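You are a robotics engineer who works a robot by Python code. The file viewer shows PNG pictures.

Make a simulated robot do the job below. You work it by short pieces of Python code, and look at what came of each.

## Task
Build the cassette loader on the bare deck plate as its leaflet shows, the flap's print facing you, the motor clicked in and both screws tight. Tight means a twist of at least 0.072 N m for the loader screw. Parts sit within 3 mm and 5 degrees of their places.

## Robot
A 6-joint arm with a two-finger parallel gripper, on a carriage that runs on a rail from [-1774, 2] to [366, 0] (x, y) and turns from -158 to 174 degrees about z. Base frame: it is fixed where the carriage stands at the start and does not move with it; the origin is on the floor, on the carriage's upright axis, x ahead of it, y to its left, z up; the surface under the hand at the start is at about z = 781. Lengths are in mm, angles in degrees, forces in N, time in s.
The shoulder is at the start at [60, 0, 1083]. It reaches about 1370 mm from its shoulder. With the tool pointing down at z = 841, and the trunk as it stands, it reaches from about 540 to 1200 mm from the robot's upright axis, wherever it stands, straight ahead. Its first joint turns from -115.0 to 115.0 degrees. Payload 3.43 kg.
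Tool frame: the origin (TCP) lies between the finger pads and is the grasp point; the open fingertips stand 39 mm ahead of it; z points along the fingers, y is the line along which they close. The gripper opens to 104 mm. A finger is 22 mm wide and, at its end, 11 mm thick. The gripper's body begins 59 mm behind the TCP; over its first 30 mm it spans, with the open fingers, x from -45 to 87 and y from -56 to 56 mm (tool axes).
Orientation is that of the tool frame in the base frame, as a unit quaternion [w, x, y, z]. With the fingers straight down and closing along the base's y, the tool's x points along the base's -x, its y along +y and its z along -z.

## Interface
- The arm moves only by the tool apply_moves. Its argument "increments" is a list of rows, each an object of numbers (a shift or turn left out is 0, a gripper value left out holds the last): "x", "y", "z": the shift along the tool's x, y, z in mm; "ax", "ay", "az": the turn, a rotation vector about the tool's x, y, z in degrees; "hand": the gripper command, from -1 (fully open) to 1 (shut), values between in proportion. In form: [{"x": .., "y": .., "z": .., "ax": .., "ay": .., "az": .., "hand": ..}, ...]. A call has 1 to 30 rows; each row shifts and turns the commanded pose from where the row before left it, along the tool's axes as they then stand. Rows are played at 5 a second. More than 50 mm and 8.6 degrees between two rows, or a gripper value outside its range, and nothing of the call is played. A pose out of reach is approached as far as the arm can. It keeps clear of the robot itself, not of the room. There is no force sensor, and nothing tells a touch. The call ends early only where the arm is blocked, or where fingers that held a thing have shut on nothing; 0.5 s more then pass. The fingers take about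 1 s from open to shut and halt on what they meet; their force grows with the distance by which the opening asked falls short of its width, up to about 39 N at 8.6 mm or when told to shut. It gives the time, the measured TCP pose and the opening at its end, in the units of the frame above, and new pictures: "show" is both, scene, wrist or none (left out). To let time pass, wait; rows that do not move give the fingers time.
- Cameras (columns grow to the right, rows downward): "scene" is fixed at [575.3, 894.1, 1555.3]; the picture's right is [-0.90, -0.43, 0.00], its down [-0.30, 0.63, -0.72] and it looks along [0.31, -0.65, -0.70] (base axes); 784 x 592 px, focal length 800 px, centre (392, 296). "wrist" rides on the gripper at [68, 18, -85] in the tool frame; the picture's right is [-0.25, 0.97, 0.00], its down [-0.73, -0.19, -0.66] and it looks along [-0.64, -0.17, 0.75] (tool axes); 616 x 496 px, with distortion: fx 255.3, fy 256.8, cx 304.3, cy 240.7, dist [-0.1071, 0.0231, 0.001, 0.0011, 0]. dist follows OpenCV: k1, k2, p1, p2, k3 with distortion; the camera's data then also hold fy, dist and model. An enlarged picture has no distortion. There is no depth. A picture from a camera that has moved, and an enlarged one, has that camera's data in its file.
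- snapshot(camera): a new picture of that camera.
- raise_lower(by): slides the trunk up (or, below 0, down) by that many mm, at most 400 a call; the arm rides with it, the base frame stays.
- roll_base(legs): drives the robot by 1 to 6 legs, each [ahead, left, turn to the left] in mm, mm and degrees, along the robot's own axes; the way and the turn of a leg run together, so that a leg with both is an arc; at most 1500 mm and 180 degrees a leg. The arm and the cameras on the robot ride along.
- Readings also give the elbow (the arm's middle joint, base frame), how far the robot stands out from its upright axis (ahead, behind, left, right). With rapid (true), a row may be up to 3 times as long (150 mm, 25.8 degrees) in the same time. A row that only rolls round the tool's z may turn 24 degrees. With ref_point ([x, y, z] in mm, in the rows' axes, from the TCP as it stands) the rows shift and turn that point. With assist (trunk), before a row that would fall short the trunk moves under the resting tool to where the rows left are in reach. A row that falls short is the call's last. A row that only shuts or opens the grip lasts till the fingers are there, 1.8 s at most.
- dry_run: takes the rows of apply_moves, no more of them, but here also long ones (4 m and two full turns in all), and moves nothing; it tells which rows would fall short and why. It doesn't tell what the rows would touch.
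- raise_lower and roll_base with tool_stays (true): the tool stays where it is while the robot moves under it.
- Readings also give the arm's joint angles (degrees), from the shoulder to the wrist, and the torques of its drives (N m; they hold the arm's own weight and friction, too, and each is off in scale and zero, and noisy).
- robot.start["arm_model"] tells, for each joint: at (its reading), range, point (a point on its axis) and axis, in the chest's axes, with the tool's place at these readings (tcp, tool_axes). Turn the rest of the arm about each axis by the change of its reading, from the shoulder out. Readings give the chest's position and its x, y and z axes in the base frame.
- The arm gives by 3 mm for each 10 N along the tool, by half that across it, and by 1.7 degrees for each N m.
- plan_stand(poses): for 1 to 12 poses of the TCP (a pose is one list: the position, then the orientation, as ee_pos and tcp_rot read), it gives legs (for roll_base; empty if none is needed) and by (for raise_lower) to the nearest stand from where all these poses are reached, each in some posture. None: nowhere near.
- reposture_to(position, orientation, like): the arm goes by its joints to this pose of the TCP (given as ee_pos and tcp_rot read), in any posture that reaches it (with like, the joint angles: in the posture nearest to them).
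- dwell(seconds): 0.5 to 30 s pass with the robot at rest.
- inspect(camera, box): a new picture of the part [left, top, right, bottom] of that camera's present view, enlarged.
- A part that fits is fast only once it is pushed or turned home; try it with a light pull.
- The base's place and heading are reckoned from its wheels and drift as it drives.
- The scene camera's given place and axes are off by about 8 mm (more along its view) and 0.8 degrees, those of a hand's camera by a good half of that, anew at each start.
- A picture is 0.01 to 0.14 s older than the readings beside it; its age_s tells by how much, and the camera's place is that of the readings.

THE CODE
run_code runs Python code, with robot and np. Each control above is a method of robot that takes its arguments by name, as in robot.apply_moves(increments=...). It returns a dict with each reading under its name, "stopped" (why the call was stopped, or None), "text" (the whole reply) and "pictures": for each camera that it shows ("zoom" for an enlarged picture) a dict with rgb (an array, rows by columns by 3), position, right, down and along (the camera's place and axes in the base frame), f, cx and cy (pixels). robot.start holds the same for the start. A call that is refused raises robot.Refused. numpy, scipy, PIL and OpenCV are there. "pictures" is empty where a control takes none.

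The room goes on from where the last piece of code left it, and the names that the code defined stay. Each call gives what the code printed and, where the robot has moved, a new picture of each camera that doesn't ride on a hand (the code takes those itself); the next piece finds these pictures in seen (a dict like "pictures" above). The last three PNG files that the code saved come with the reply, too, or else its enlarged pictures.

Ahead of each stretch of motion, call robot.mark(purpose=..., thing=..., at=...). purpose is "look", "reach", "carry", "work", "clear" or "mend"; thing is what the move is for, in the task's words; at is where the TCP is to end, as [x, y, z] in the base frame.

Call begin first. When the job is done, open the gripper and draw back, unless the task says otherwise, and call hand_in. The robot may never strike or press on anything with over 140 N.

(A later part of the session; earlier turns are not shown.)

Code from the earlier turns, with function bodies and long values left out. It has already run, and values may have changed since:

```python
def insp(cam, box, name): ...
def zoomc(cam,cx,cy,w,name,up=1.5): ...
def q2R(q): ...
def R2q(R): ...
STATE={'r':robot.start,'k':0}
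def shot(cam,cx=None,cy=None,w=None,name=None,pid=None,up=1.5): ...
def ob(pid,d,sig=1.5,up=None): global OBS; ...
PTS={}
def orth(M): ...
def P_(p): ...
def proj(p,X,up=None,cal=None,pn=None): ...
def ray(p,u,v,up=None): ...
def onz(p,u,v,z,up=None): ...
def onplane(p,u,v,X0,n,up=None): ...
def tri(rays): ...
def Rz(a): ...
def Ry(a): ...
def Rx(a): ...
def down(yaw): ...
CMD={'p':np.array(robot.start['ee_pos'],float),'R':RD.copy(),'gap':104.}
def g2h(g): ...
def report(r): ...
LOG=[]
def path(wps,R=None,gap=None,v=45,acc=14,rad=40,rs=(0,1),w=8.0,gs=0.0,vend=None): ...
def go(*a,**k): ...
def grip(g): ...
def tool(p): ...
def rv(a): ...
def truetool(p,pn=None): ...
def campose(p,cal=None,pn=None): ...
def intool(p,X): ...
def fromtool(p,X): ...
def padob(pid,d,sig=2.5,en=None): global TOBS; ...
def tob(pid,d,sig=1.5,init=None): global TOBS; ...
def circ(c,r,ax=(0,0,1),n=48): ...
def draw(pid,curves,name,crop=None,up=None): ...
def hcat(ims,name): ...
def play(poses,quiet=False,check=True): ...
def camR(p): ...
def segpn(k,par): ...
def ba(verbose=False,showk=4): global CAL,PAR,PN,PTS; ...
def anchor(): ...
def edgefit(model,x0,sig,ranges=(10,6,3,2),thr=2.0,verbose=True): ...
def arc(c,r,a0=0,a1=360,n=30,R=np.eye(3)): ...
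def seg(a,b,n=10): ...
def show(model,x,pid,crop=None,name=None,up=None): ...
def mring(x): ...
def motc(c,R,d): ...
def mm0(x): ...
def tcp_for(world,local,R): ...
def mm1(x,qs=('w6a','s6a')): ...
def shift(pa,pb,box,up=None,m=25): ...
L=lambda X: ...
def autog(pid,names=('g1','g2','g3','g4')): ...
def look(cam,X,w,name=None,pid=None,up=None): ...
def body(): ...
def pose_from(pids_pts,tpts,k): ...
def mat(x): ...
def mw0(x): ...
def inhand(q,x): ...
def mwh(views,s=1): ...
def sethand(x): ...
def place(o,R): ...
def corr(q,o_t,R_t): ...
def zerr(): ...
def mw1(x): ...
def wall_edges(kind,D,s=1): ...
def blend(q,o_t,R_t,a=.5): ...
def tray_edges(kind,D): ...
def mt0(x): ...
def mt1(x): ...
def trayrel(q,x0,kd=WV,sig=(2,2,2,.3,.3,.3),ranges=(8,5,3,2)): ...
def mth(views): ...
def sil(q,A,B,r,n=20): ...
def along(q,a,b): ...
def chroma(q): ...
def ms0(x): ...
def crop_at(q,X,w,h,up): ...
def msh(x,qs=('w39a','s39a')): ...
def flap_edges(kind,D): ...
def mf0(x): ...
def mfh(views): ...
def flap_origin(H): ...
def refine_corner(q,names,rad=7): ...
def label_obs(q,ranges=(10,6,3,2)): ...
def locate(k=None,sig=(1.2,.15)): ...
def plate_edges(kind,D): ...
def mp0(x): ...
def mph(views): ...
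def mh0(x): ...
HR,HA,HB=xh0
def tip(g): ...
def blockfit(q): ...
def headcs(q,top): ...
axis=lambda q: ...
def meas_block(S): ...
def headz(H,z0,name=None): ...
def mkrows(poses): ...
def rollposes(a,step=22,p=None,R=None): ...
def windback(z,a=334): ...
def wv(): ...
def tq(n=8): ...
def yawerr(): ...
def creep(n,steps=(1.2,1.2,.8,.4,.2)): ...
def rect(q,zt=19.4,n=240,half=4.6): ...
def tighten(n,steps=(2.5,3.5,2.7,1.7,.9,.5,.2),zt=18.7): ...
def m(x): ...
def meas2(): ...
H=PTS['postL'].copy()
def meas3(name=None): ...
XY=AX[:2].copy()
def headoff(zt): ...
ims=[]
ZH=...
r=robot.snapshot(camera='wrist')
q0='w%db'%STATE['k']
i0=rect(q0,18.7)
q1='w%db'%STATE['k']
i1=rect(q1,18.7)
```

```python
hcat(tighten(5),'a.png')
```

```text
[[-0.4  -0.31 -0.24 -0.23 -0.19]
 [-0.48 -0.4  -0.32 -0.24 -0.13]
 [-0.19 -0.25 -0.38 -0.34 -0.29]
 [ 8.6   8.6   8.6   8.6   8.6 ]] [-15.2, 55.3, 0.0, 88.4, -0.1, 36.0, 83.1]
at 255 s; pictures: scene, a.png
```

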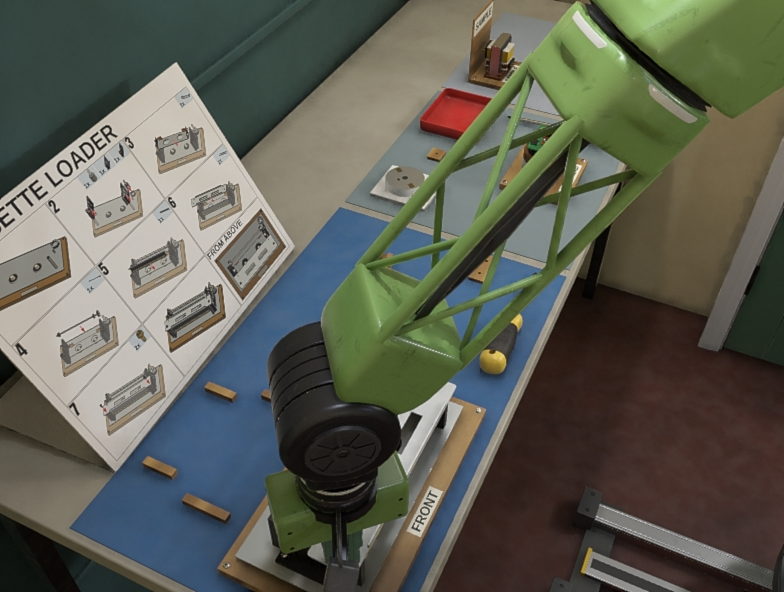

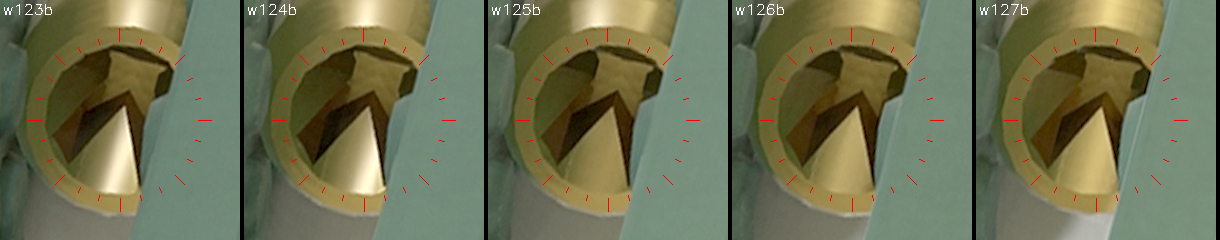

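```python
ims=tighten(1)
z,imz=headz(H,860)
ims+=tighten(2)
hcat(ims,'a.png'); hcat([imz],'b.png')
```

```text
[[-0.38]
 [-0.23]
 [-0.14]
 [ 8.6 ]] [-15.2, 55.3, 0.0, 88.4, 0.0, 35.9, 95.1]
head top z 860.0
[[-0.11 -0.32]
 [-0.22 -0.24]
 [-0.27 -0.2 ]
 [ 8.6   8.6 ]] [-15.1, 55.4, 0.0, 88.2, 0.1, 36.3, 119.0]
at 260 s; pictures: scene, a.png, b.png
```

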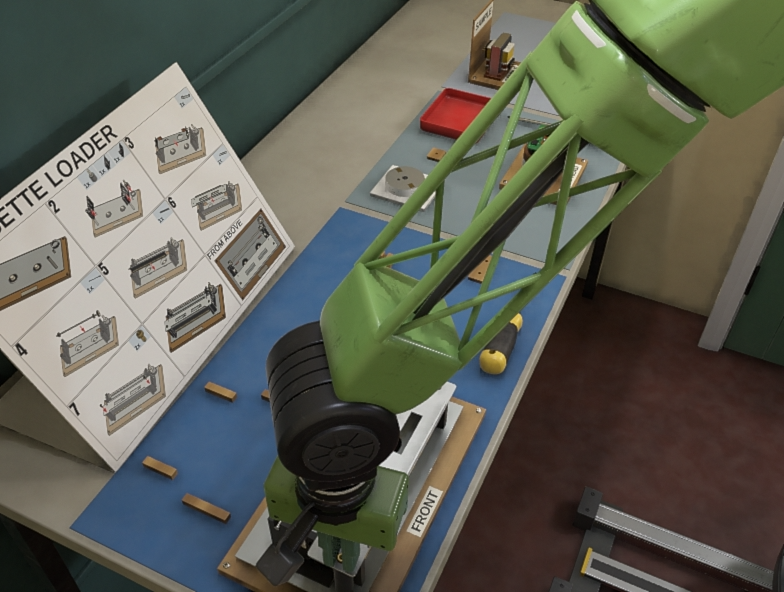

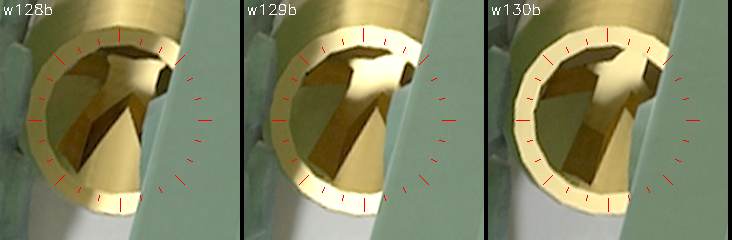

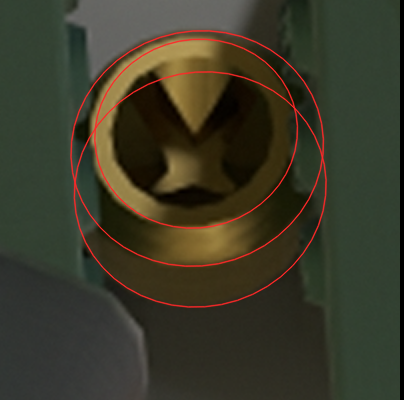

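```python
from PIL import Image
r=robot.inspect(camera='scene',box=[85,315,205,445]); Image.fromarray(r['pictures']['zoom']['rgb']).save('a.png')
r=robot.snapshot(camera='wrist'); print(r['pictures'].keys())
r=robot.inspect(camera='wrist',box=[220,160,370,290]); Image.fromarray(r['pictures']['zoom']['rgb']).save('b.png')
for k,p,R,rr in LOG[-62:]:
    print(k,np.round(p,1),rr['ee_pos'],rr['finger_gap'],rr['joint angles'][6],rr['joint torques'][6])
```

```text
dict_keys(['wrist'])
69 [770.7 351.5 879.8] [769.7, 350.6, 879.6] 8.6 167.1 -0.4
70 [770.7 351.5 879.8] [769.8, 350.3, 880.3] 14.1 -167.4 -0.24
71 [770.7 351.5 879.8] [769.8, 349.9, 880.1] 8.6 -167.4 -0.3
72 [770.7 351.5 879.8] [771.1, 350.0, 879.1] 8.6 167.1 -0.47
73 [770.7 351.5 879.5] [771.1, 350.2, 879.4] 13.9 -167.0 -0.23
74 [770.7 351.5 879.5] [771.3, 350.1, 879.4] 8.7 -167.1 -0.21
75 [770.7 351.5 879.5] [771.2, 350.1, 878.9] 8.7 94.7 -0.31
76 [770.7 351.5 879.5] [771.2, 350.1, 878.9] 8.7 167.4 -0.59
77 [770.7 351.5 879.3] [771.0, 350.8, 880.3] 13.5 -166.6 -0.3
78 [770.7 351.5 878.6] [770.9, 350.3, 880.4] 8.7 -166.5 -0.38
79 [770.7 351.5 878.6] [769.7, 349.0, 880.5] 8.7 -6.5 -0.53
80 [770.7 351.5 878.6] [769.7, 349.1, 880.4] 8.7 18.5 -0.4
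81 [770.7 351.5 878.6] [769.9, 349.1, 879.3] 8.7 43.8 -0.33
82 [770.7 351.5 878.6] [769.8, 348.9, 879.3] 8.7 46.6 -0.28
83 [770.7 351.5 878.6] [769.8, 348.9, 879.3] 8.7 50.4 -0.5
84 [770.7 351.5 878.6] [769.8, 348.9, 879.3] 8.7 54.3 -0.35
85 [770.7 351.5 878.6] [769.8, 348.8, 879.3] 8.7 58.1 -0.31
86 [770.7 351.5 878.6] [769.8, 348.8, 879.3] 12.7 58.3 -0.41
87 [770.7 351.5 878.6] [769.8, 348.8, 879.1] 8.9 58.3 -0.28
88 [770.7 351.5 878.6] [769.8, 348.8, 879.1] 8.9 67.7 -0.16
89 [770.7 351.5 878.6] [769.7, 348.7, 879.1] 8.9 75.6 0.12
90 [770.7 351.5 878.6] [769.7, 348.6, 879.0] 8.9 84.5 -0.4
91 [770.7 351.5 878.6] [769.6, 348.7, 879.0] 8.9 94.1 -0.26
92 [770.7 351.5 878.6] [769.6, 349.0, 878.9] 8.9 106.2 -0.26
93 [770.7 351.5 878.6] [769.5, 349.0, 878.9] 8.9 118.3 -0.5
94 [770.7 351.5 878.6] [769.4, 348.9, 879.0] 8.9 130.0 -0.38
95 [770.7 351.5 878.6] [769.5, 349.2, 878.9] 8.9 142.0 -0.3
96 [770.7 351.5 875.6] [769.5, 349.1, 878.9] 8.9 142.0 -0.15
97 [770.7 351.5 872.6] [769.4, 349.1, 878.9] 8.9 142.0 0.06
98 [770.7 351.5 869.6] [769.4, 349.1, 878.8] 8.9 142.1 -0.19
99 [770.7 351.5 878.6] [769.5, 349.1, 878.8] 8.9 141.8 -0.26
100 [770.7 351.5 879.4] [769.8, 349.5, 880.8] 15.1 142.1 -0.33
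101 [816.4  56.5 826. ] [813.8, 55.7, 826.0] 15.1 2.7 -0.21
102 [817.   56.3 813. ] [815.5, 54.4, 812.3] 15.1 2.7 -0.45
103 [818.   56.4 813.4] [816.5, 54.7, 812.8] 15.1 2.6 -0.35
104 [818.   56.4 813.4] [816.4, 55.0, 813.6] 9.0 2.6 -0.25
105 [771.2 579.1 890.5] [772.4, 577.0, 891.9] 9.0 -83.8 0.02
106 [769.3 580.3 887.9] [771.0, 578.1, 887.7] 9.0 -83.6 -0.36
107 [768.6 580.3 879.4] [770.7, 577.7, 881.8] 9.0 -83.6 -0.23
108 [769.2 579.8 879.2] [770.2, 577.4, 880.9] 9.0 96.3 -0.35
109 [769.2 579.8 879.2] [771.1, 577.2, 879.5] 9.0 167.7 -0.47
110 [768.9 580.1 879.8] [770.5, 577.9, 881.4] 14.2 -167.0 -0.25
111 [768.9 580.1 879.8] [770.6, 577.9, 880.9] 8.7 -166.9 -0.27
112 [768.9 580.1 879.8] [770.4, 577.9, 879.7] 8.7 167.0 -0.54
113 [768.9 580.1 879.2] [769.5, 578.7, 880.1] 14.0 -166.6 -0.28
114 [768.9 580.1 879.2] [769.6, 578.1, 879.9] 9.0 -166.6 -0.24
115 [768.9 580.1 879.2] [769.0, 577.2, 878.7] 8.5 167.8 -0.36
116 [768.9 580.1 879.2] [769.6, 577.5, 878.3] 13.9 -167.2 -0.21
117 [768.9 580.1 879.2] [769.6, 577.3, 878.1] 8.9 -166.8 -0.18
118 [768.9 580.1 879.2] [769.7, 577.1, 879.2] 8.9 167.7 -0.24
119 [768.9 580.1 878.9] [769.9, 576.8, 879.0] 14.0 -166.8 -0.27
120 [768.9 580.1 878.5] [770.2, 577.4, 878.9] 14.0 -166.7 -0.29
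121 [768.9 580.1 878.5] [770.0, 577.6, 878.7] 8.6 -166.8 -0.36
122 [768.9 580.1 878.5] [770.3, 577.8, 878.5] 8.6 24.0 -0.35
123 [768.9 580.1 878.5] [770.3, 577.8, 878.5] 8.6 35.6 -0.19
124 [768.9 580.1 878.5] [770.3, 577.8, 878.5] 8.6 47.5 -0.25
125 [768.9 580.1 878.5] [770.3, 577.7, 878.6] 8.6 59.5 -0.38
126 [768.9 580.1 878.5] [770.3, 577.8, 878.6] 8.6 71.2 -0.34
127 [768.9 580.1 878.5] [770.2, 577.7, 878.6] 8.6 83.1 -0.29
128 [768.9 580.1 878.5] [770.3, 577.8, 878.6] 8.6 95.1 -0.14
129 [768.9 580.1 878.5] [770.7, 579.1, 880.0] 8.6 107.1 -0.27
130 [768.9 580.1 878.5] [770.2, 578.7, 880.0] 8.6 119.0 -0.2
at 260 s; pictures: a.png, b.png
```

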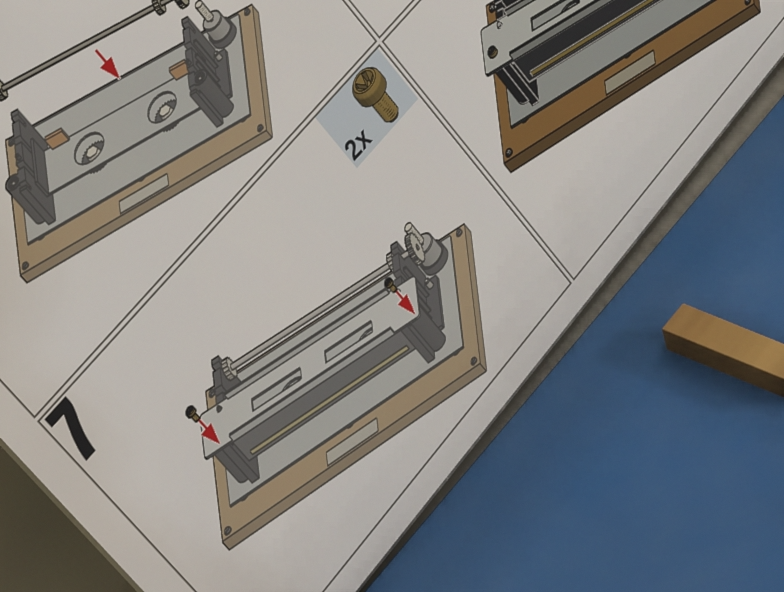

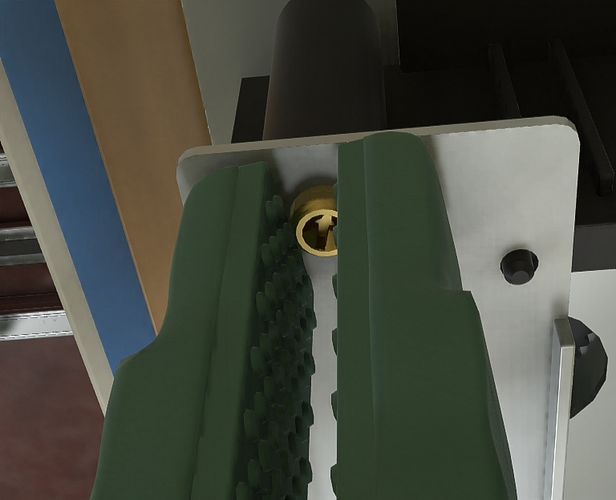

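```python
print(HA,HR)
for k in (121,122,126,127,128,129,130):
    q='w%db'%k
    x=edgefit(lambda x:[(q,fromtool(q,arc([x[0],x[1],18.7],r_,150,380,24))) for r_ in(3.6,2.85)],[0,0],[1,1],ranges=(10,6,3,2),verbose=False)
    x3=edgefit(lambda x:[(q,fromtool(q,arc([x[0],x[1],x[2]],r_,150,380,24))) for r_ in(3.6,2.85)],[x[0],x[1],18.7],[1,1,1],ranges=(4,3,2),verbose=False)
    print(k,np.round(x,2),np.round(x3,2))
hcat([draw('w%db'%k,[],None,(150,0,700,590)) for k in (127,130)],'a.png')
for k,p,R,rr in LOG:
    if k in (95,96,97,98,99,126,127,128,129,130): print(k,rr['joint torques'])
```

```text
1.0737484626022233 4.489930686821577
121 [ 0.01 -0.21] [ 0.6  -0.01 17.85]
122 [ 0.04 -0.16] [ 0.12 -0.13 18.58]
126 [ 0.12 -0.12] [ 0.23 -0.08 18.53]
127 [ 0.12 -0.07] [ 0.23 -0.03 18.54]
128 [ 0.   -0.22] [ 0.12 -0.18 18.53]
129 [-0.38 -0.24] [-0.4  -0.24 18.73]
130 [ 0.2  -0.04] [ 0.31 -0.   18.55]
95 [-0.57, -63.29, -0.57, -6.15, 0.33, 0.24, -0.3]
96 [1.94, -57.59, -0.87, -5.82, 0.04, 0.34, -0.15]
97 [-1.43, -54.97, -1.32, -3.56, -0.07, 0.12, 0.06]
98 [-0.35, -47.13, 0.65, -2.25, 0.21, -0.04, -0.19]
99 [0.51, -65.16, -1.1, -8.27, 0.04, 0.23, -0.26]
126 [-1.84, -74.7, -0.72, -10.44, 0.62, -0.38, -0.34]
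127 [-1.89, -72.76, -1.55, -8.92, 0.36, 0.79, -0.29]
128 [0.3, -74.16, -2.11, -10.17, 0.15, 0.62, -0.14]
129 [0.63, -72.1, -2.18, -8.97, 0.4, 1.05, -0.27]
130 [-0.33, -73.23, -1.17, -9.13, 0.27, 0.21, -0.2]
at 260 s; pictures: a.png
```

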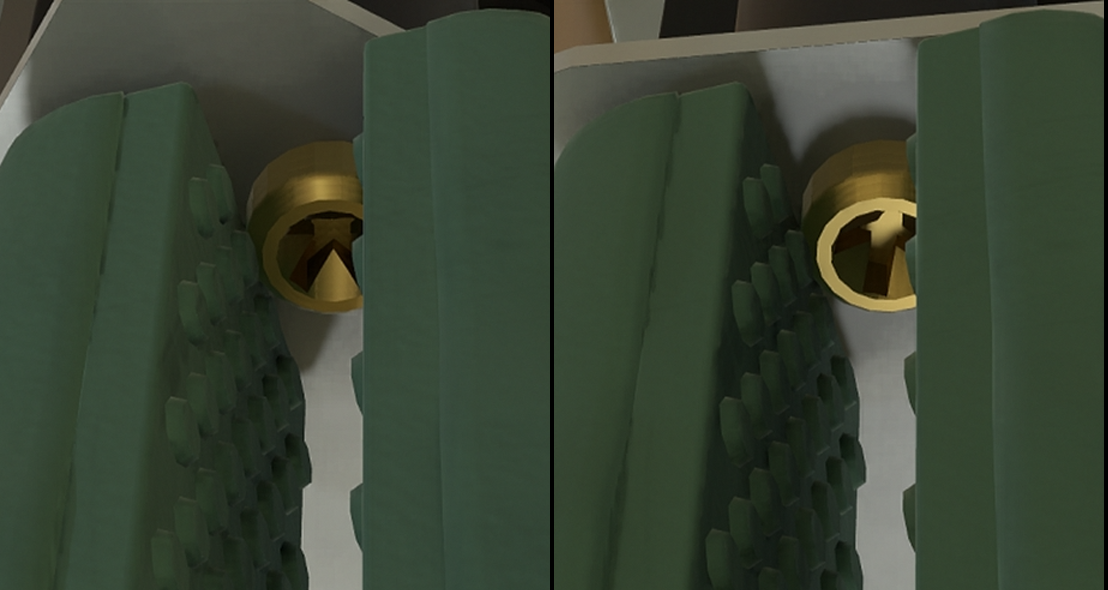

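```python
robot.mark(purpose='clear',thing='loader screw',at=[690,380,1010])
P=CMD['p'].copy();R=CMD['R'].copy()
play([(P+[0,0,.8],R,None),(P+[0,0,.8],R,15)])
wv();hcat([rect('w130b',18.7),rect('w%db'%STATE['k'],19.4)],'a.png')
```

```text
t 261.2 stopped None ee [770.6, 578.4, 878.6] err [ 1.69 -1.65 -0.7 ] rot err [-0.    0.   -0.24] gap 15.4
  q [-15.1, 55.3, 0.0, 88.2, 0.1, 36.4, 119.0] tau [-1.39, -69.88, -1.36, -10.8, 0.09, 0.18, -0.32] chest [1.5, 0.4, 1082.7]
at 261 s; pictures: scene, a.png
```

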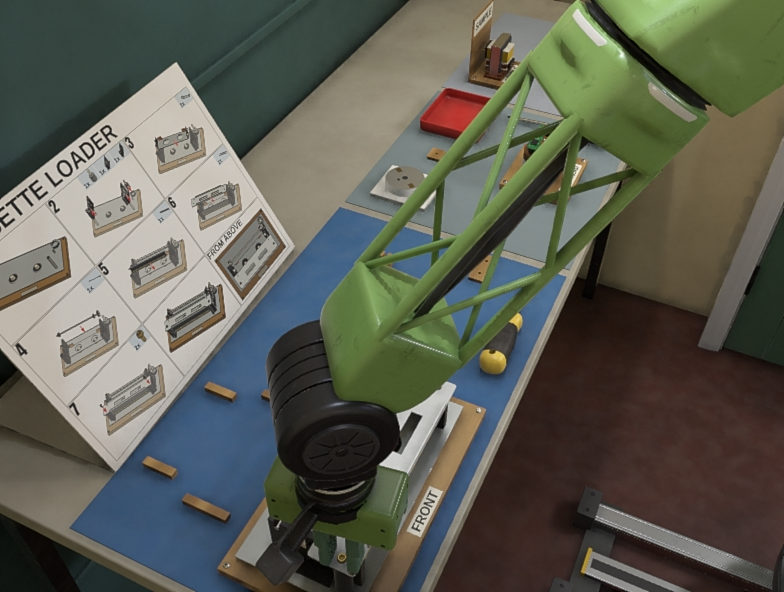

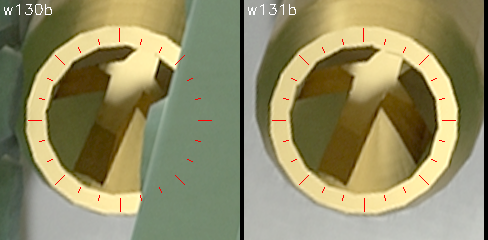

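```python
robot.mark(purpose='clear',thing='loader screw',at=[680,370,1010])
go([[XY[0],XY[1],960],[680,370,1010]],gap=104,gs=.2,rad=40)
r=robot.inspect(camera='scene',box=[205,340,505,592]); Image.fromarray(r['pictures']['zoom']['rgb']).save('a.png')
zl,il=headz(PTS['postL'],860); zr,ir=headz(PTS['postR'],860); hcat([il,ir],'b.png')
r=robot.snapshot(camera='wrist'); Image.fromarray(r['pictures']['wrist']['rgb']).save('c.png')
```

```text
t 263.6 stopped None ee [679.7, 368.5, 1009.7] err [-0.3 -1.5 -0.3] rot err [ 0.16  0.01 -0.24] gap 104.2
  q [-6.2, 37.0, 0.0, 114.4, 0.4, 28.6, 109.8] tau [-1.75, -54.49, -0.7, -8.3, 0.11, 0.08, -0.12] chest [1.4, 0.4, 1082.7]
head top z 859.85
head top z 859.95
at 264 s; pictures: scene, a.png, b.png, c.png
```

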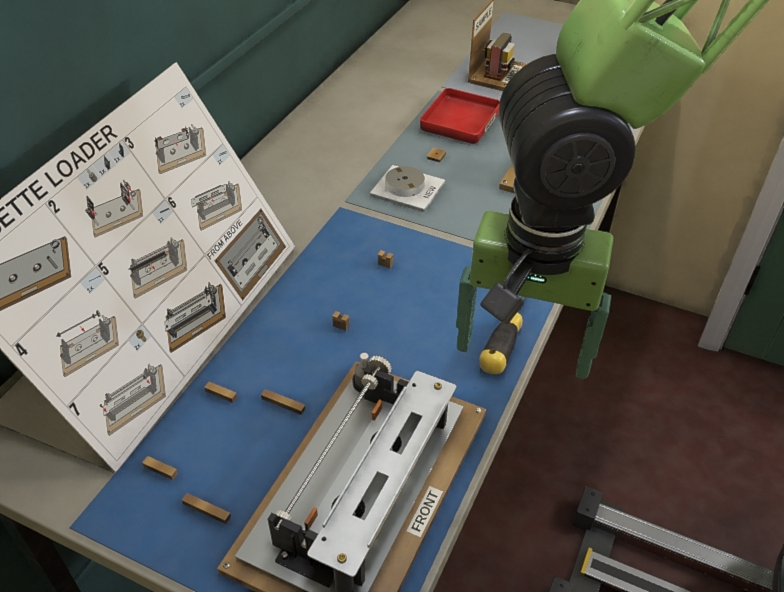

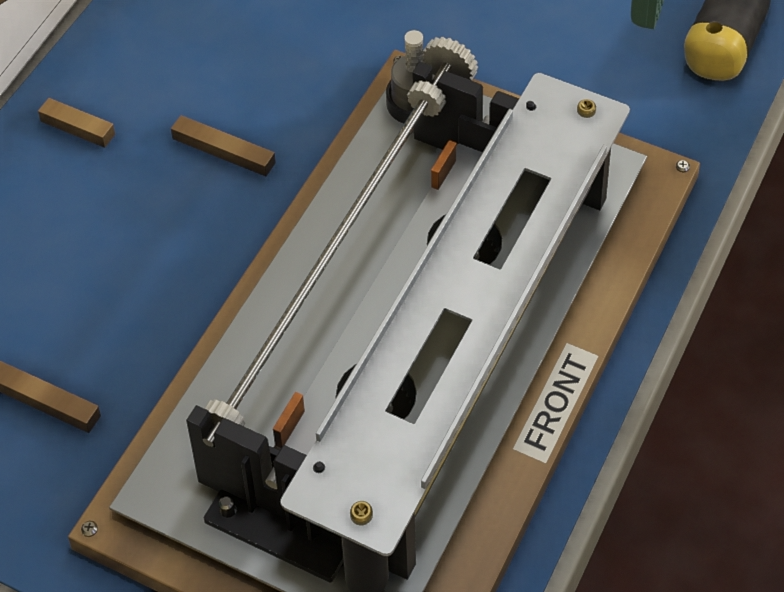

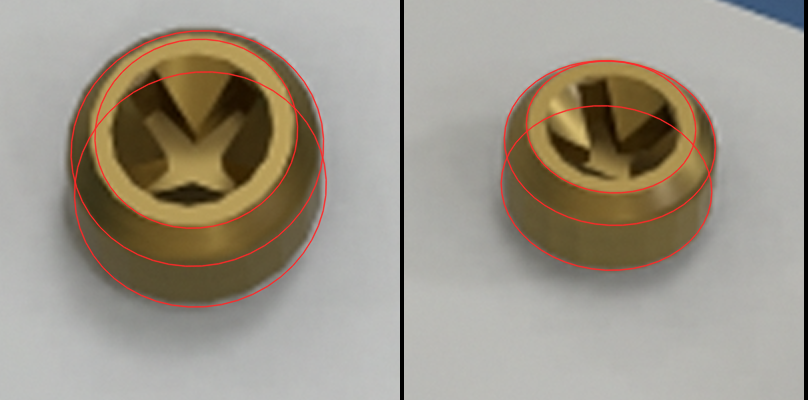

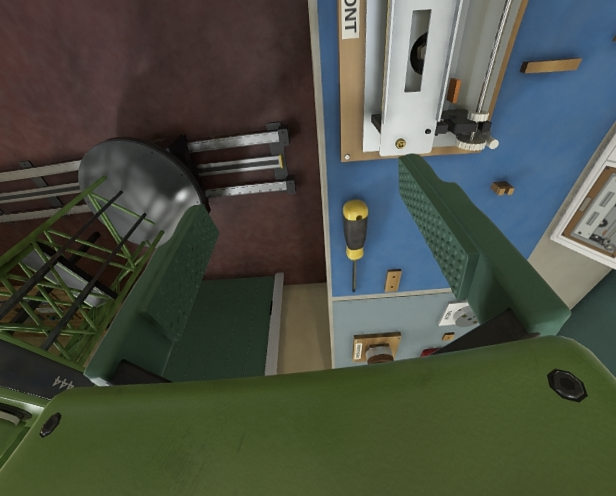

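```python
r=robot.inspect(camera='wrist',box=[330,0,530,165]); Image.fromarray(r['pictures']['zoom']['rgb']).save('a.png')
r=robot.inspect(camera='scene',box=[155,200,300,355]); Image.fromarray(r['pictures']['zoom']['rgb']).save('b.png')
a=robot.inspect(camera='scene',box=[340,340,440,425])['pictures']['zoom']['rgb'];b=robot.inspect(camera='scene',box=[260,485,400,592])['pictures']['zoom']['rgb'];hcat([a,b],'c.png')
```

```text
at 264 s; pictures: a.png, b.png, c.png
```

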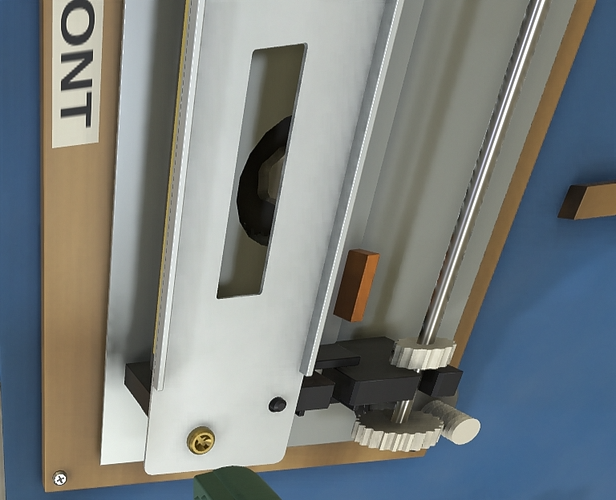

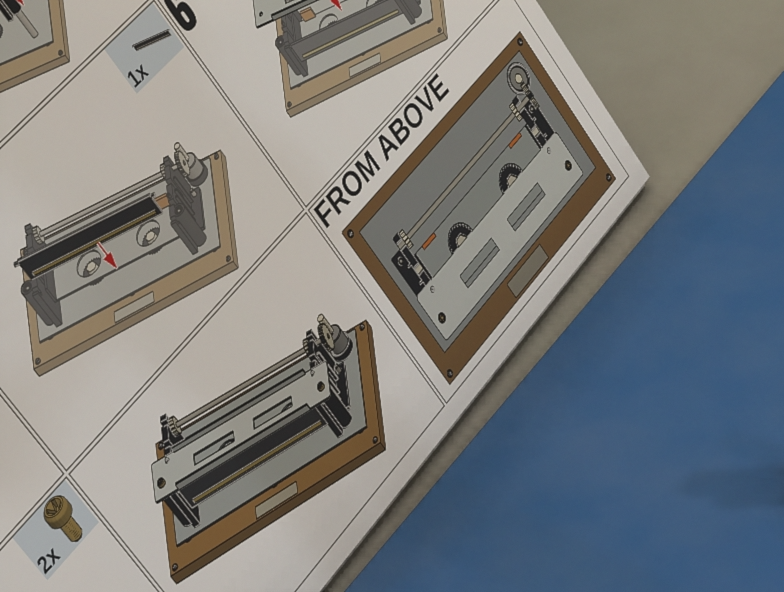

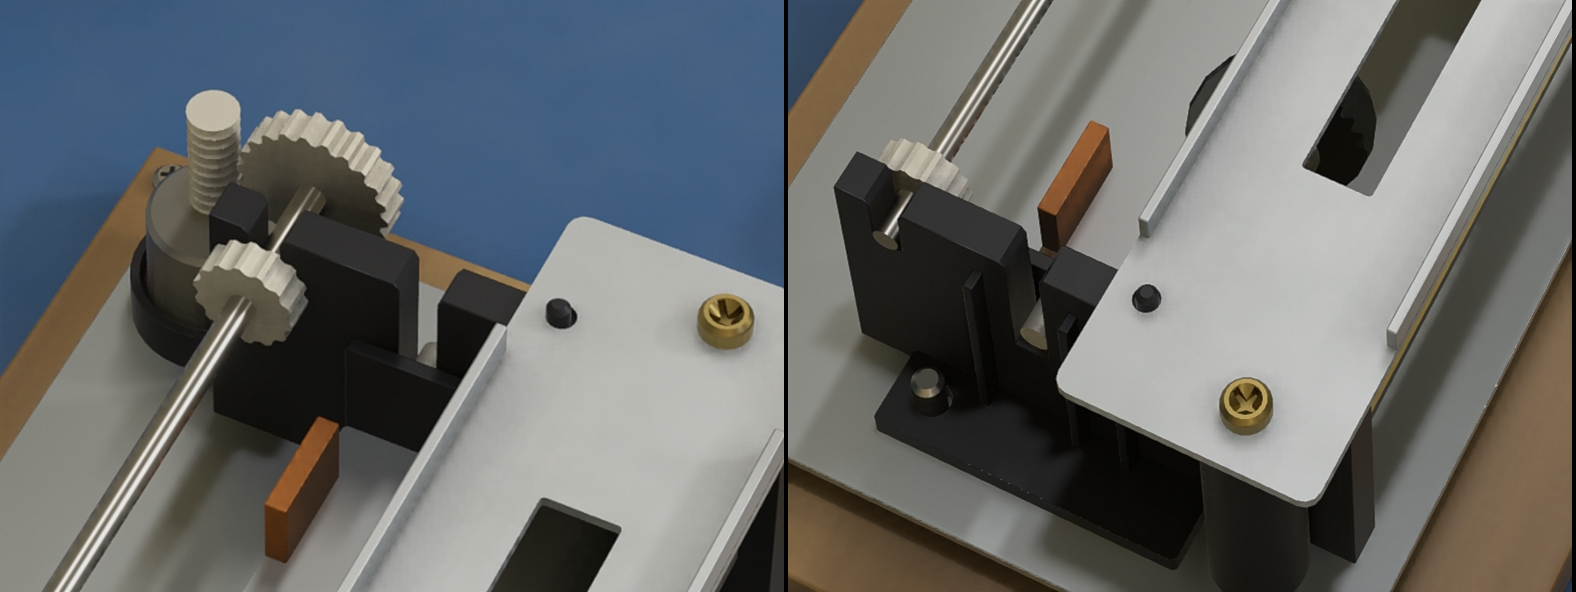

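Request:
hand_in()

```text
Handed in.
```

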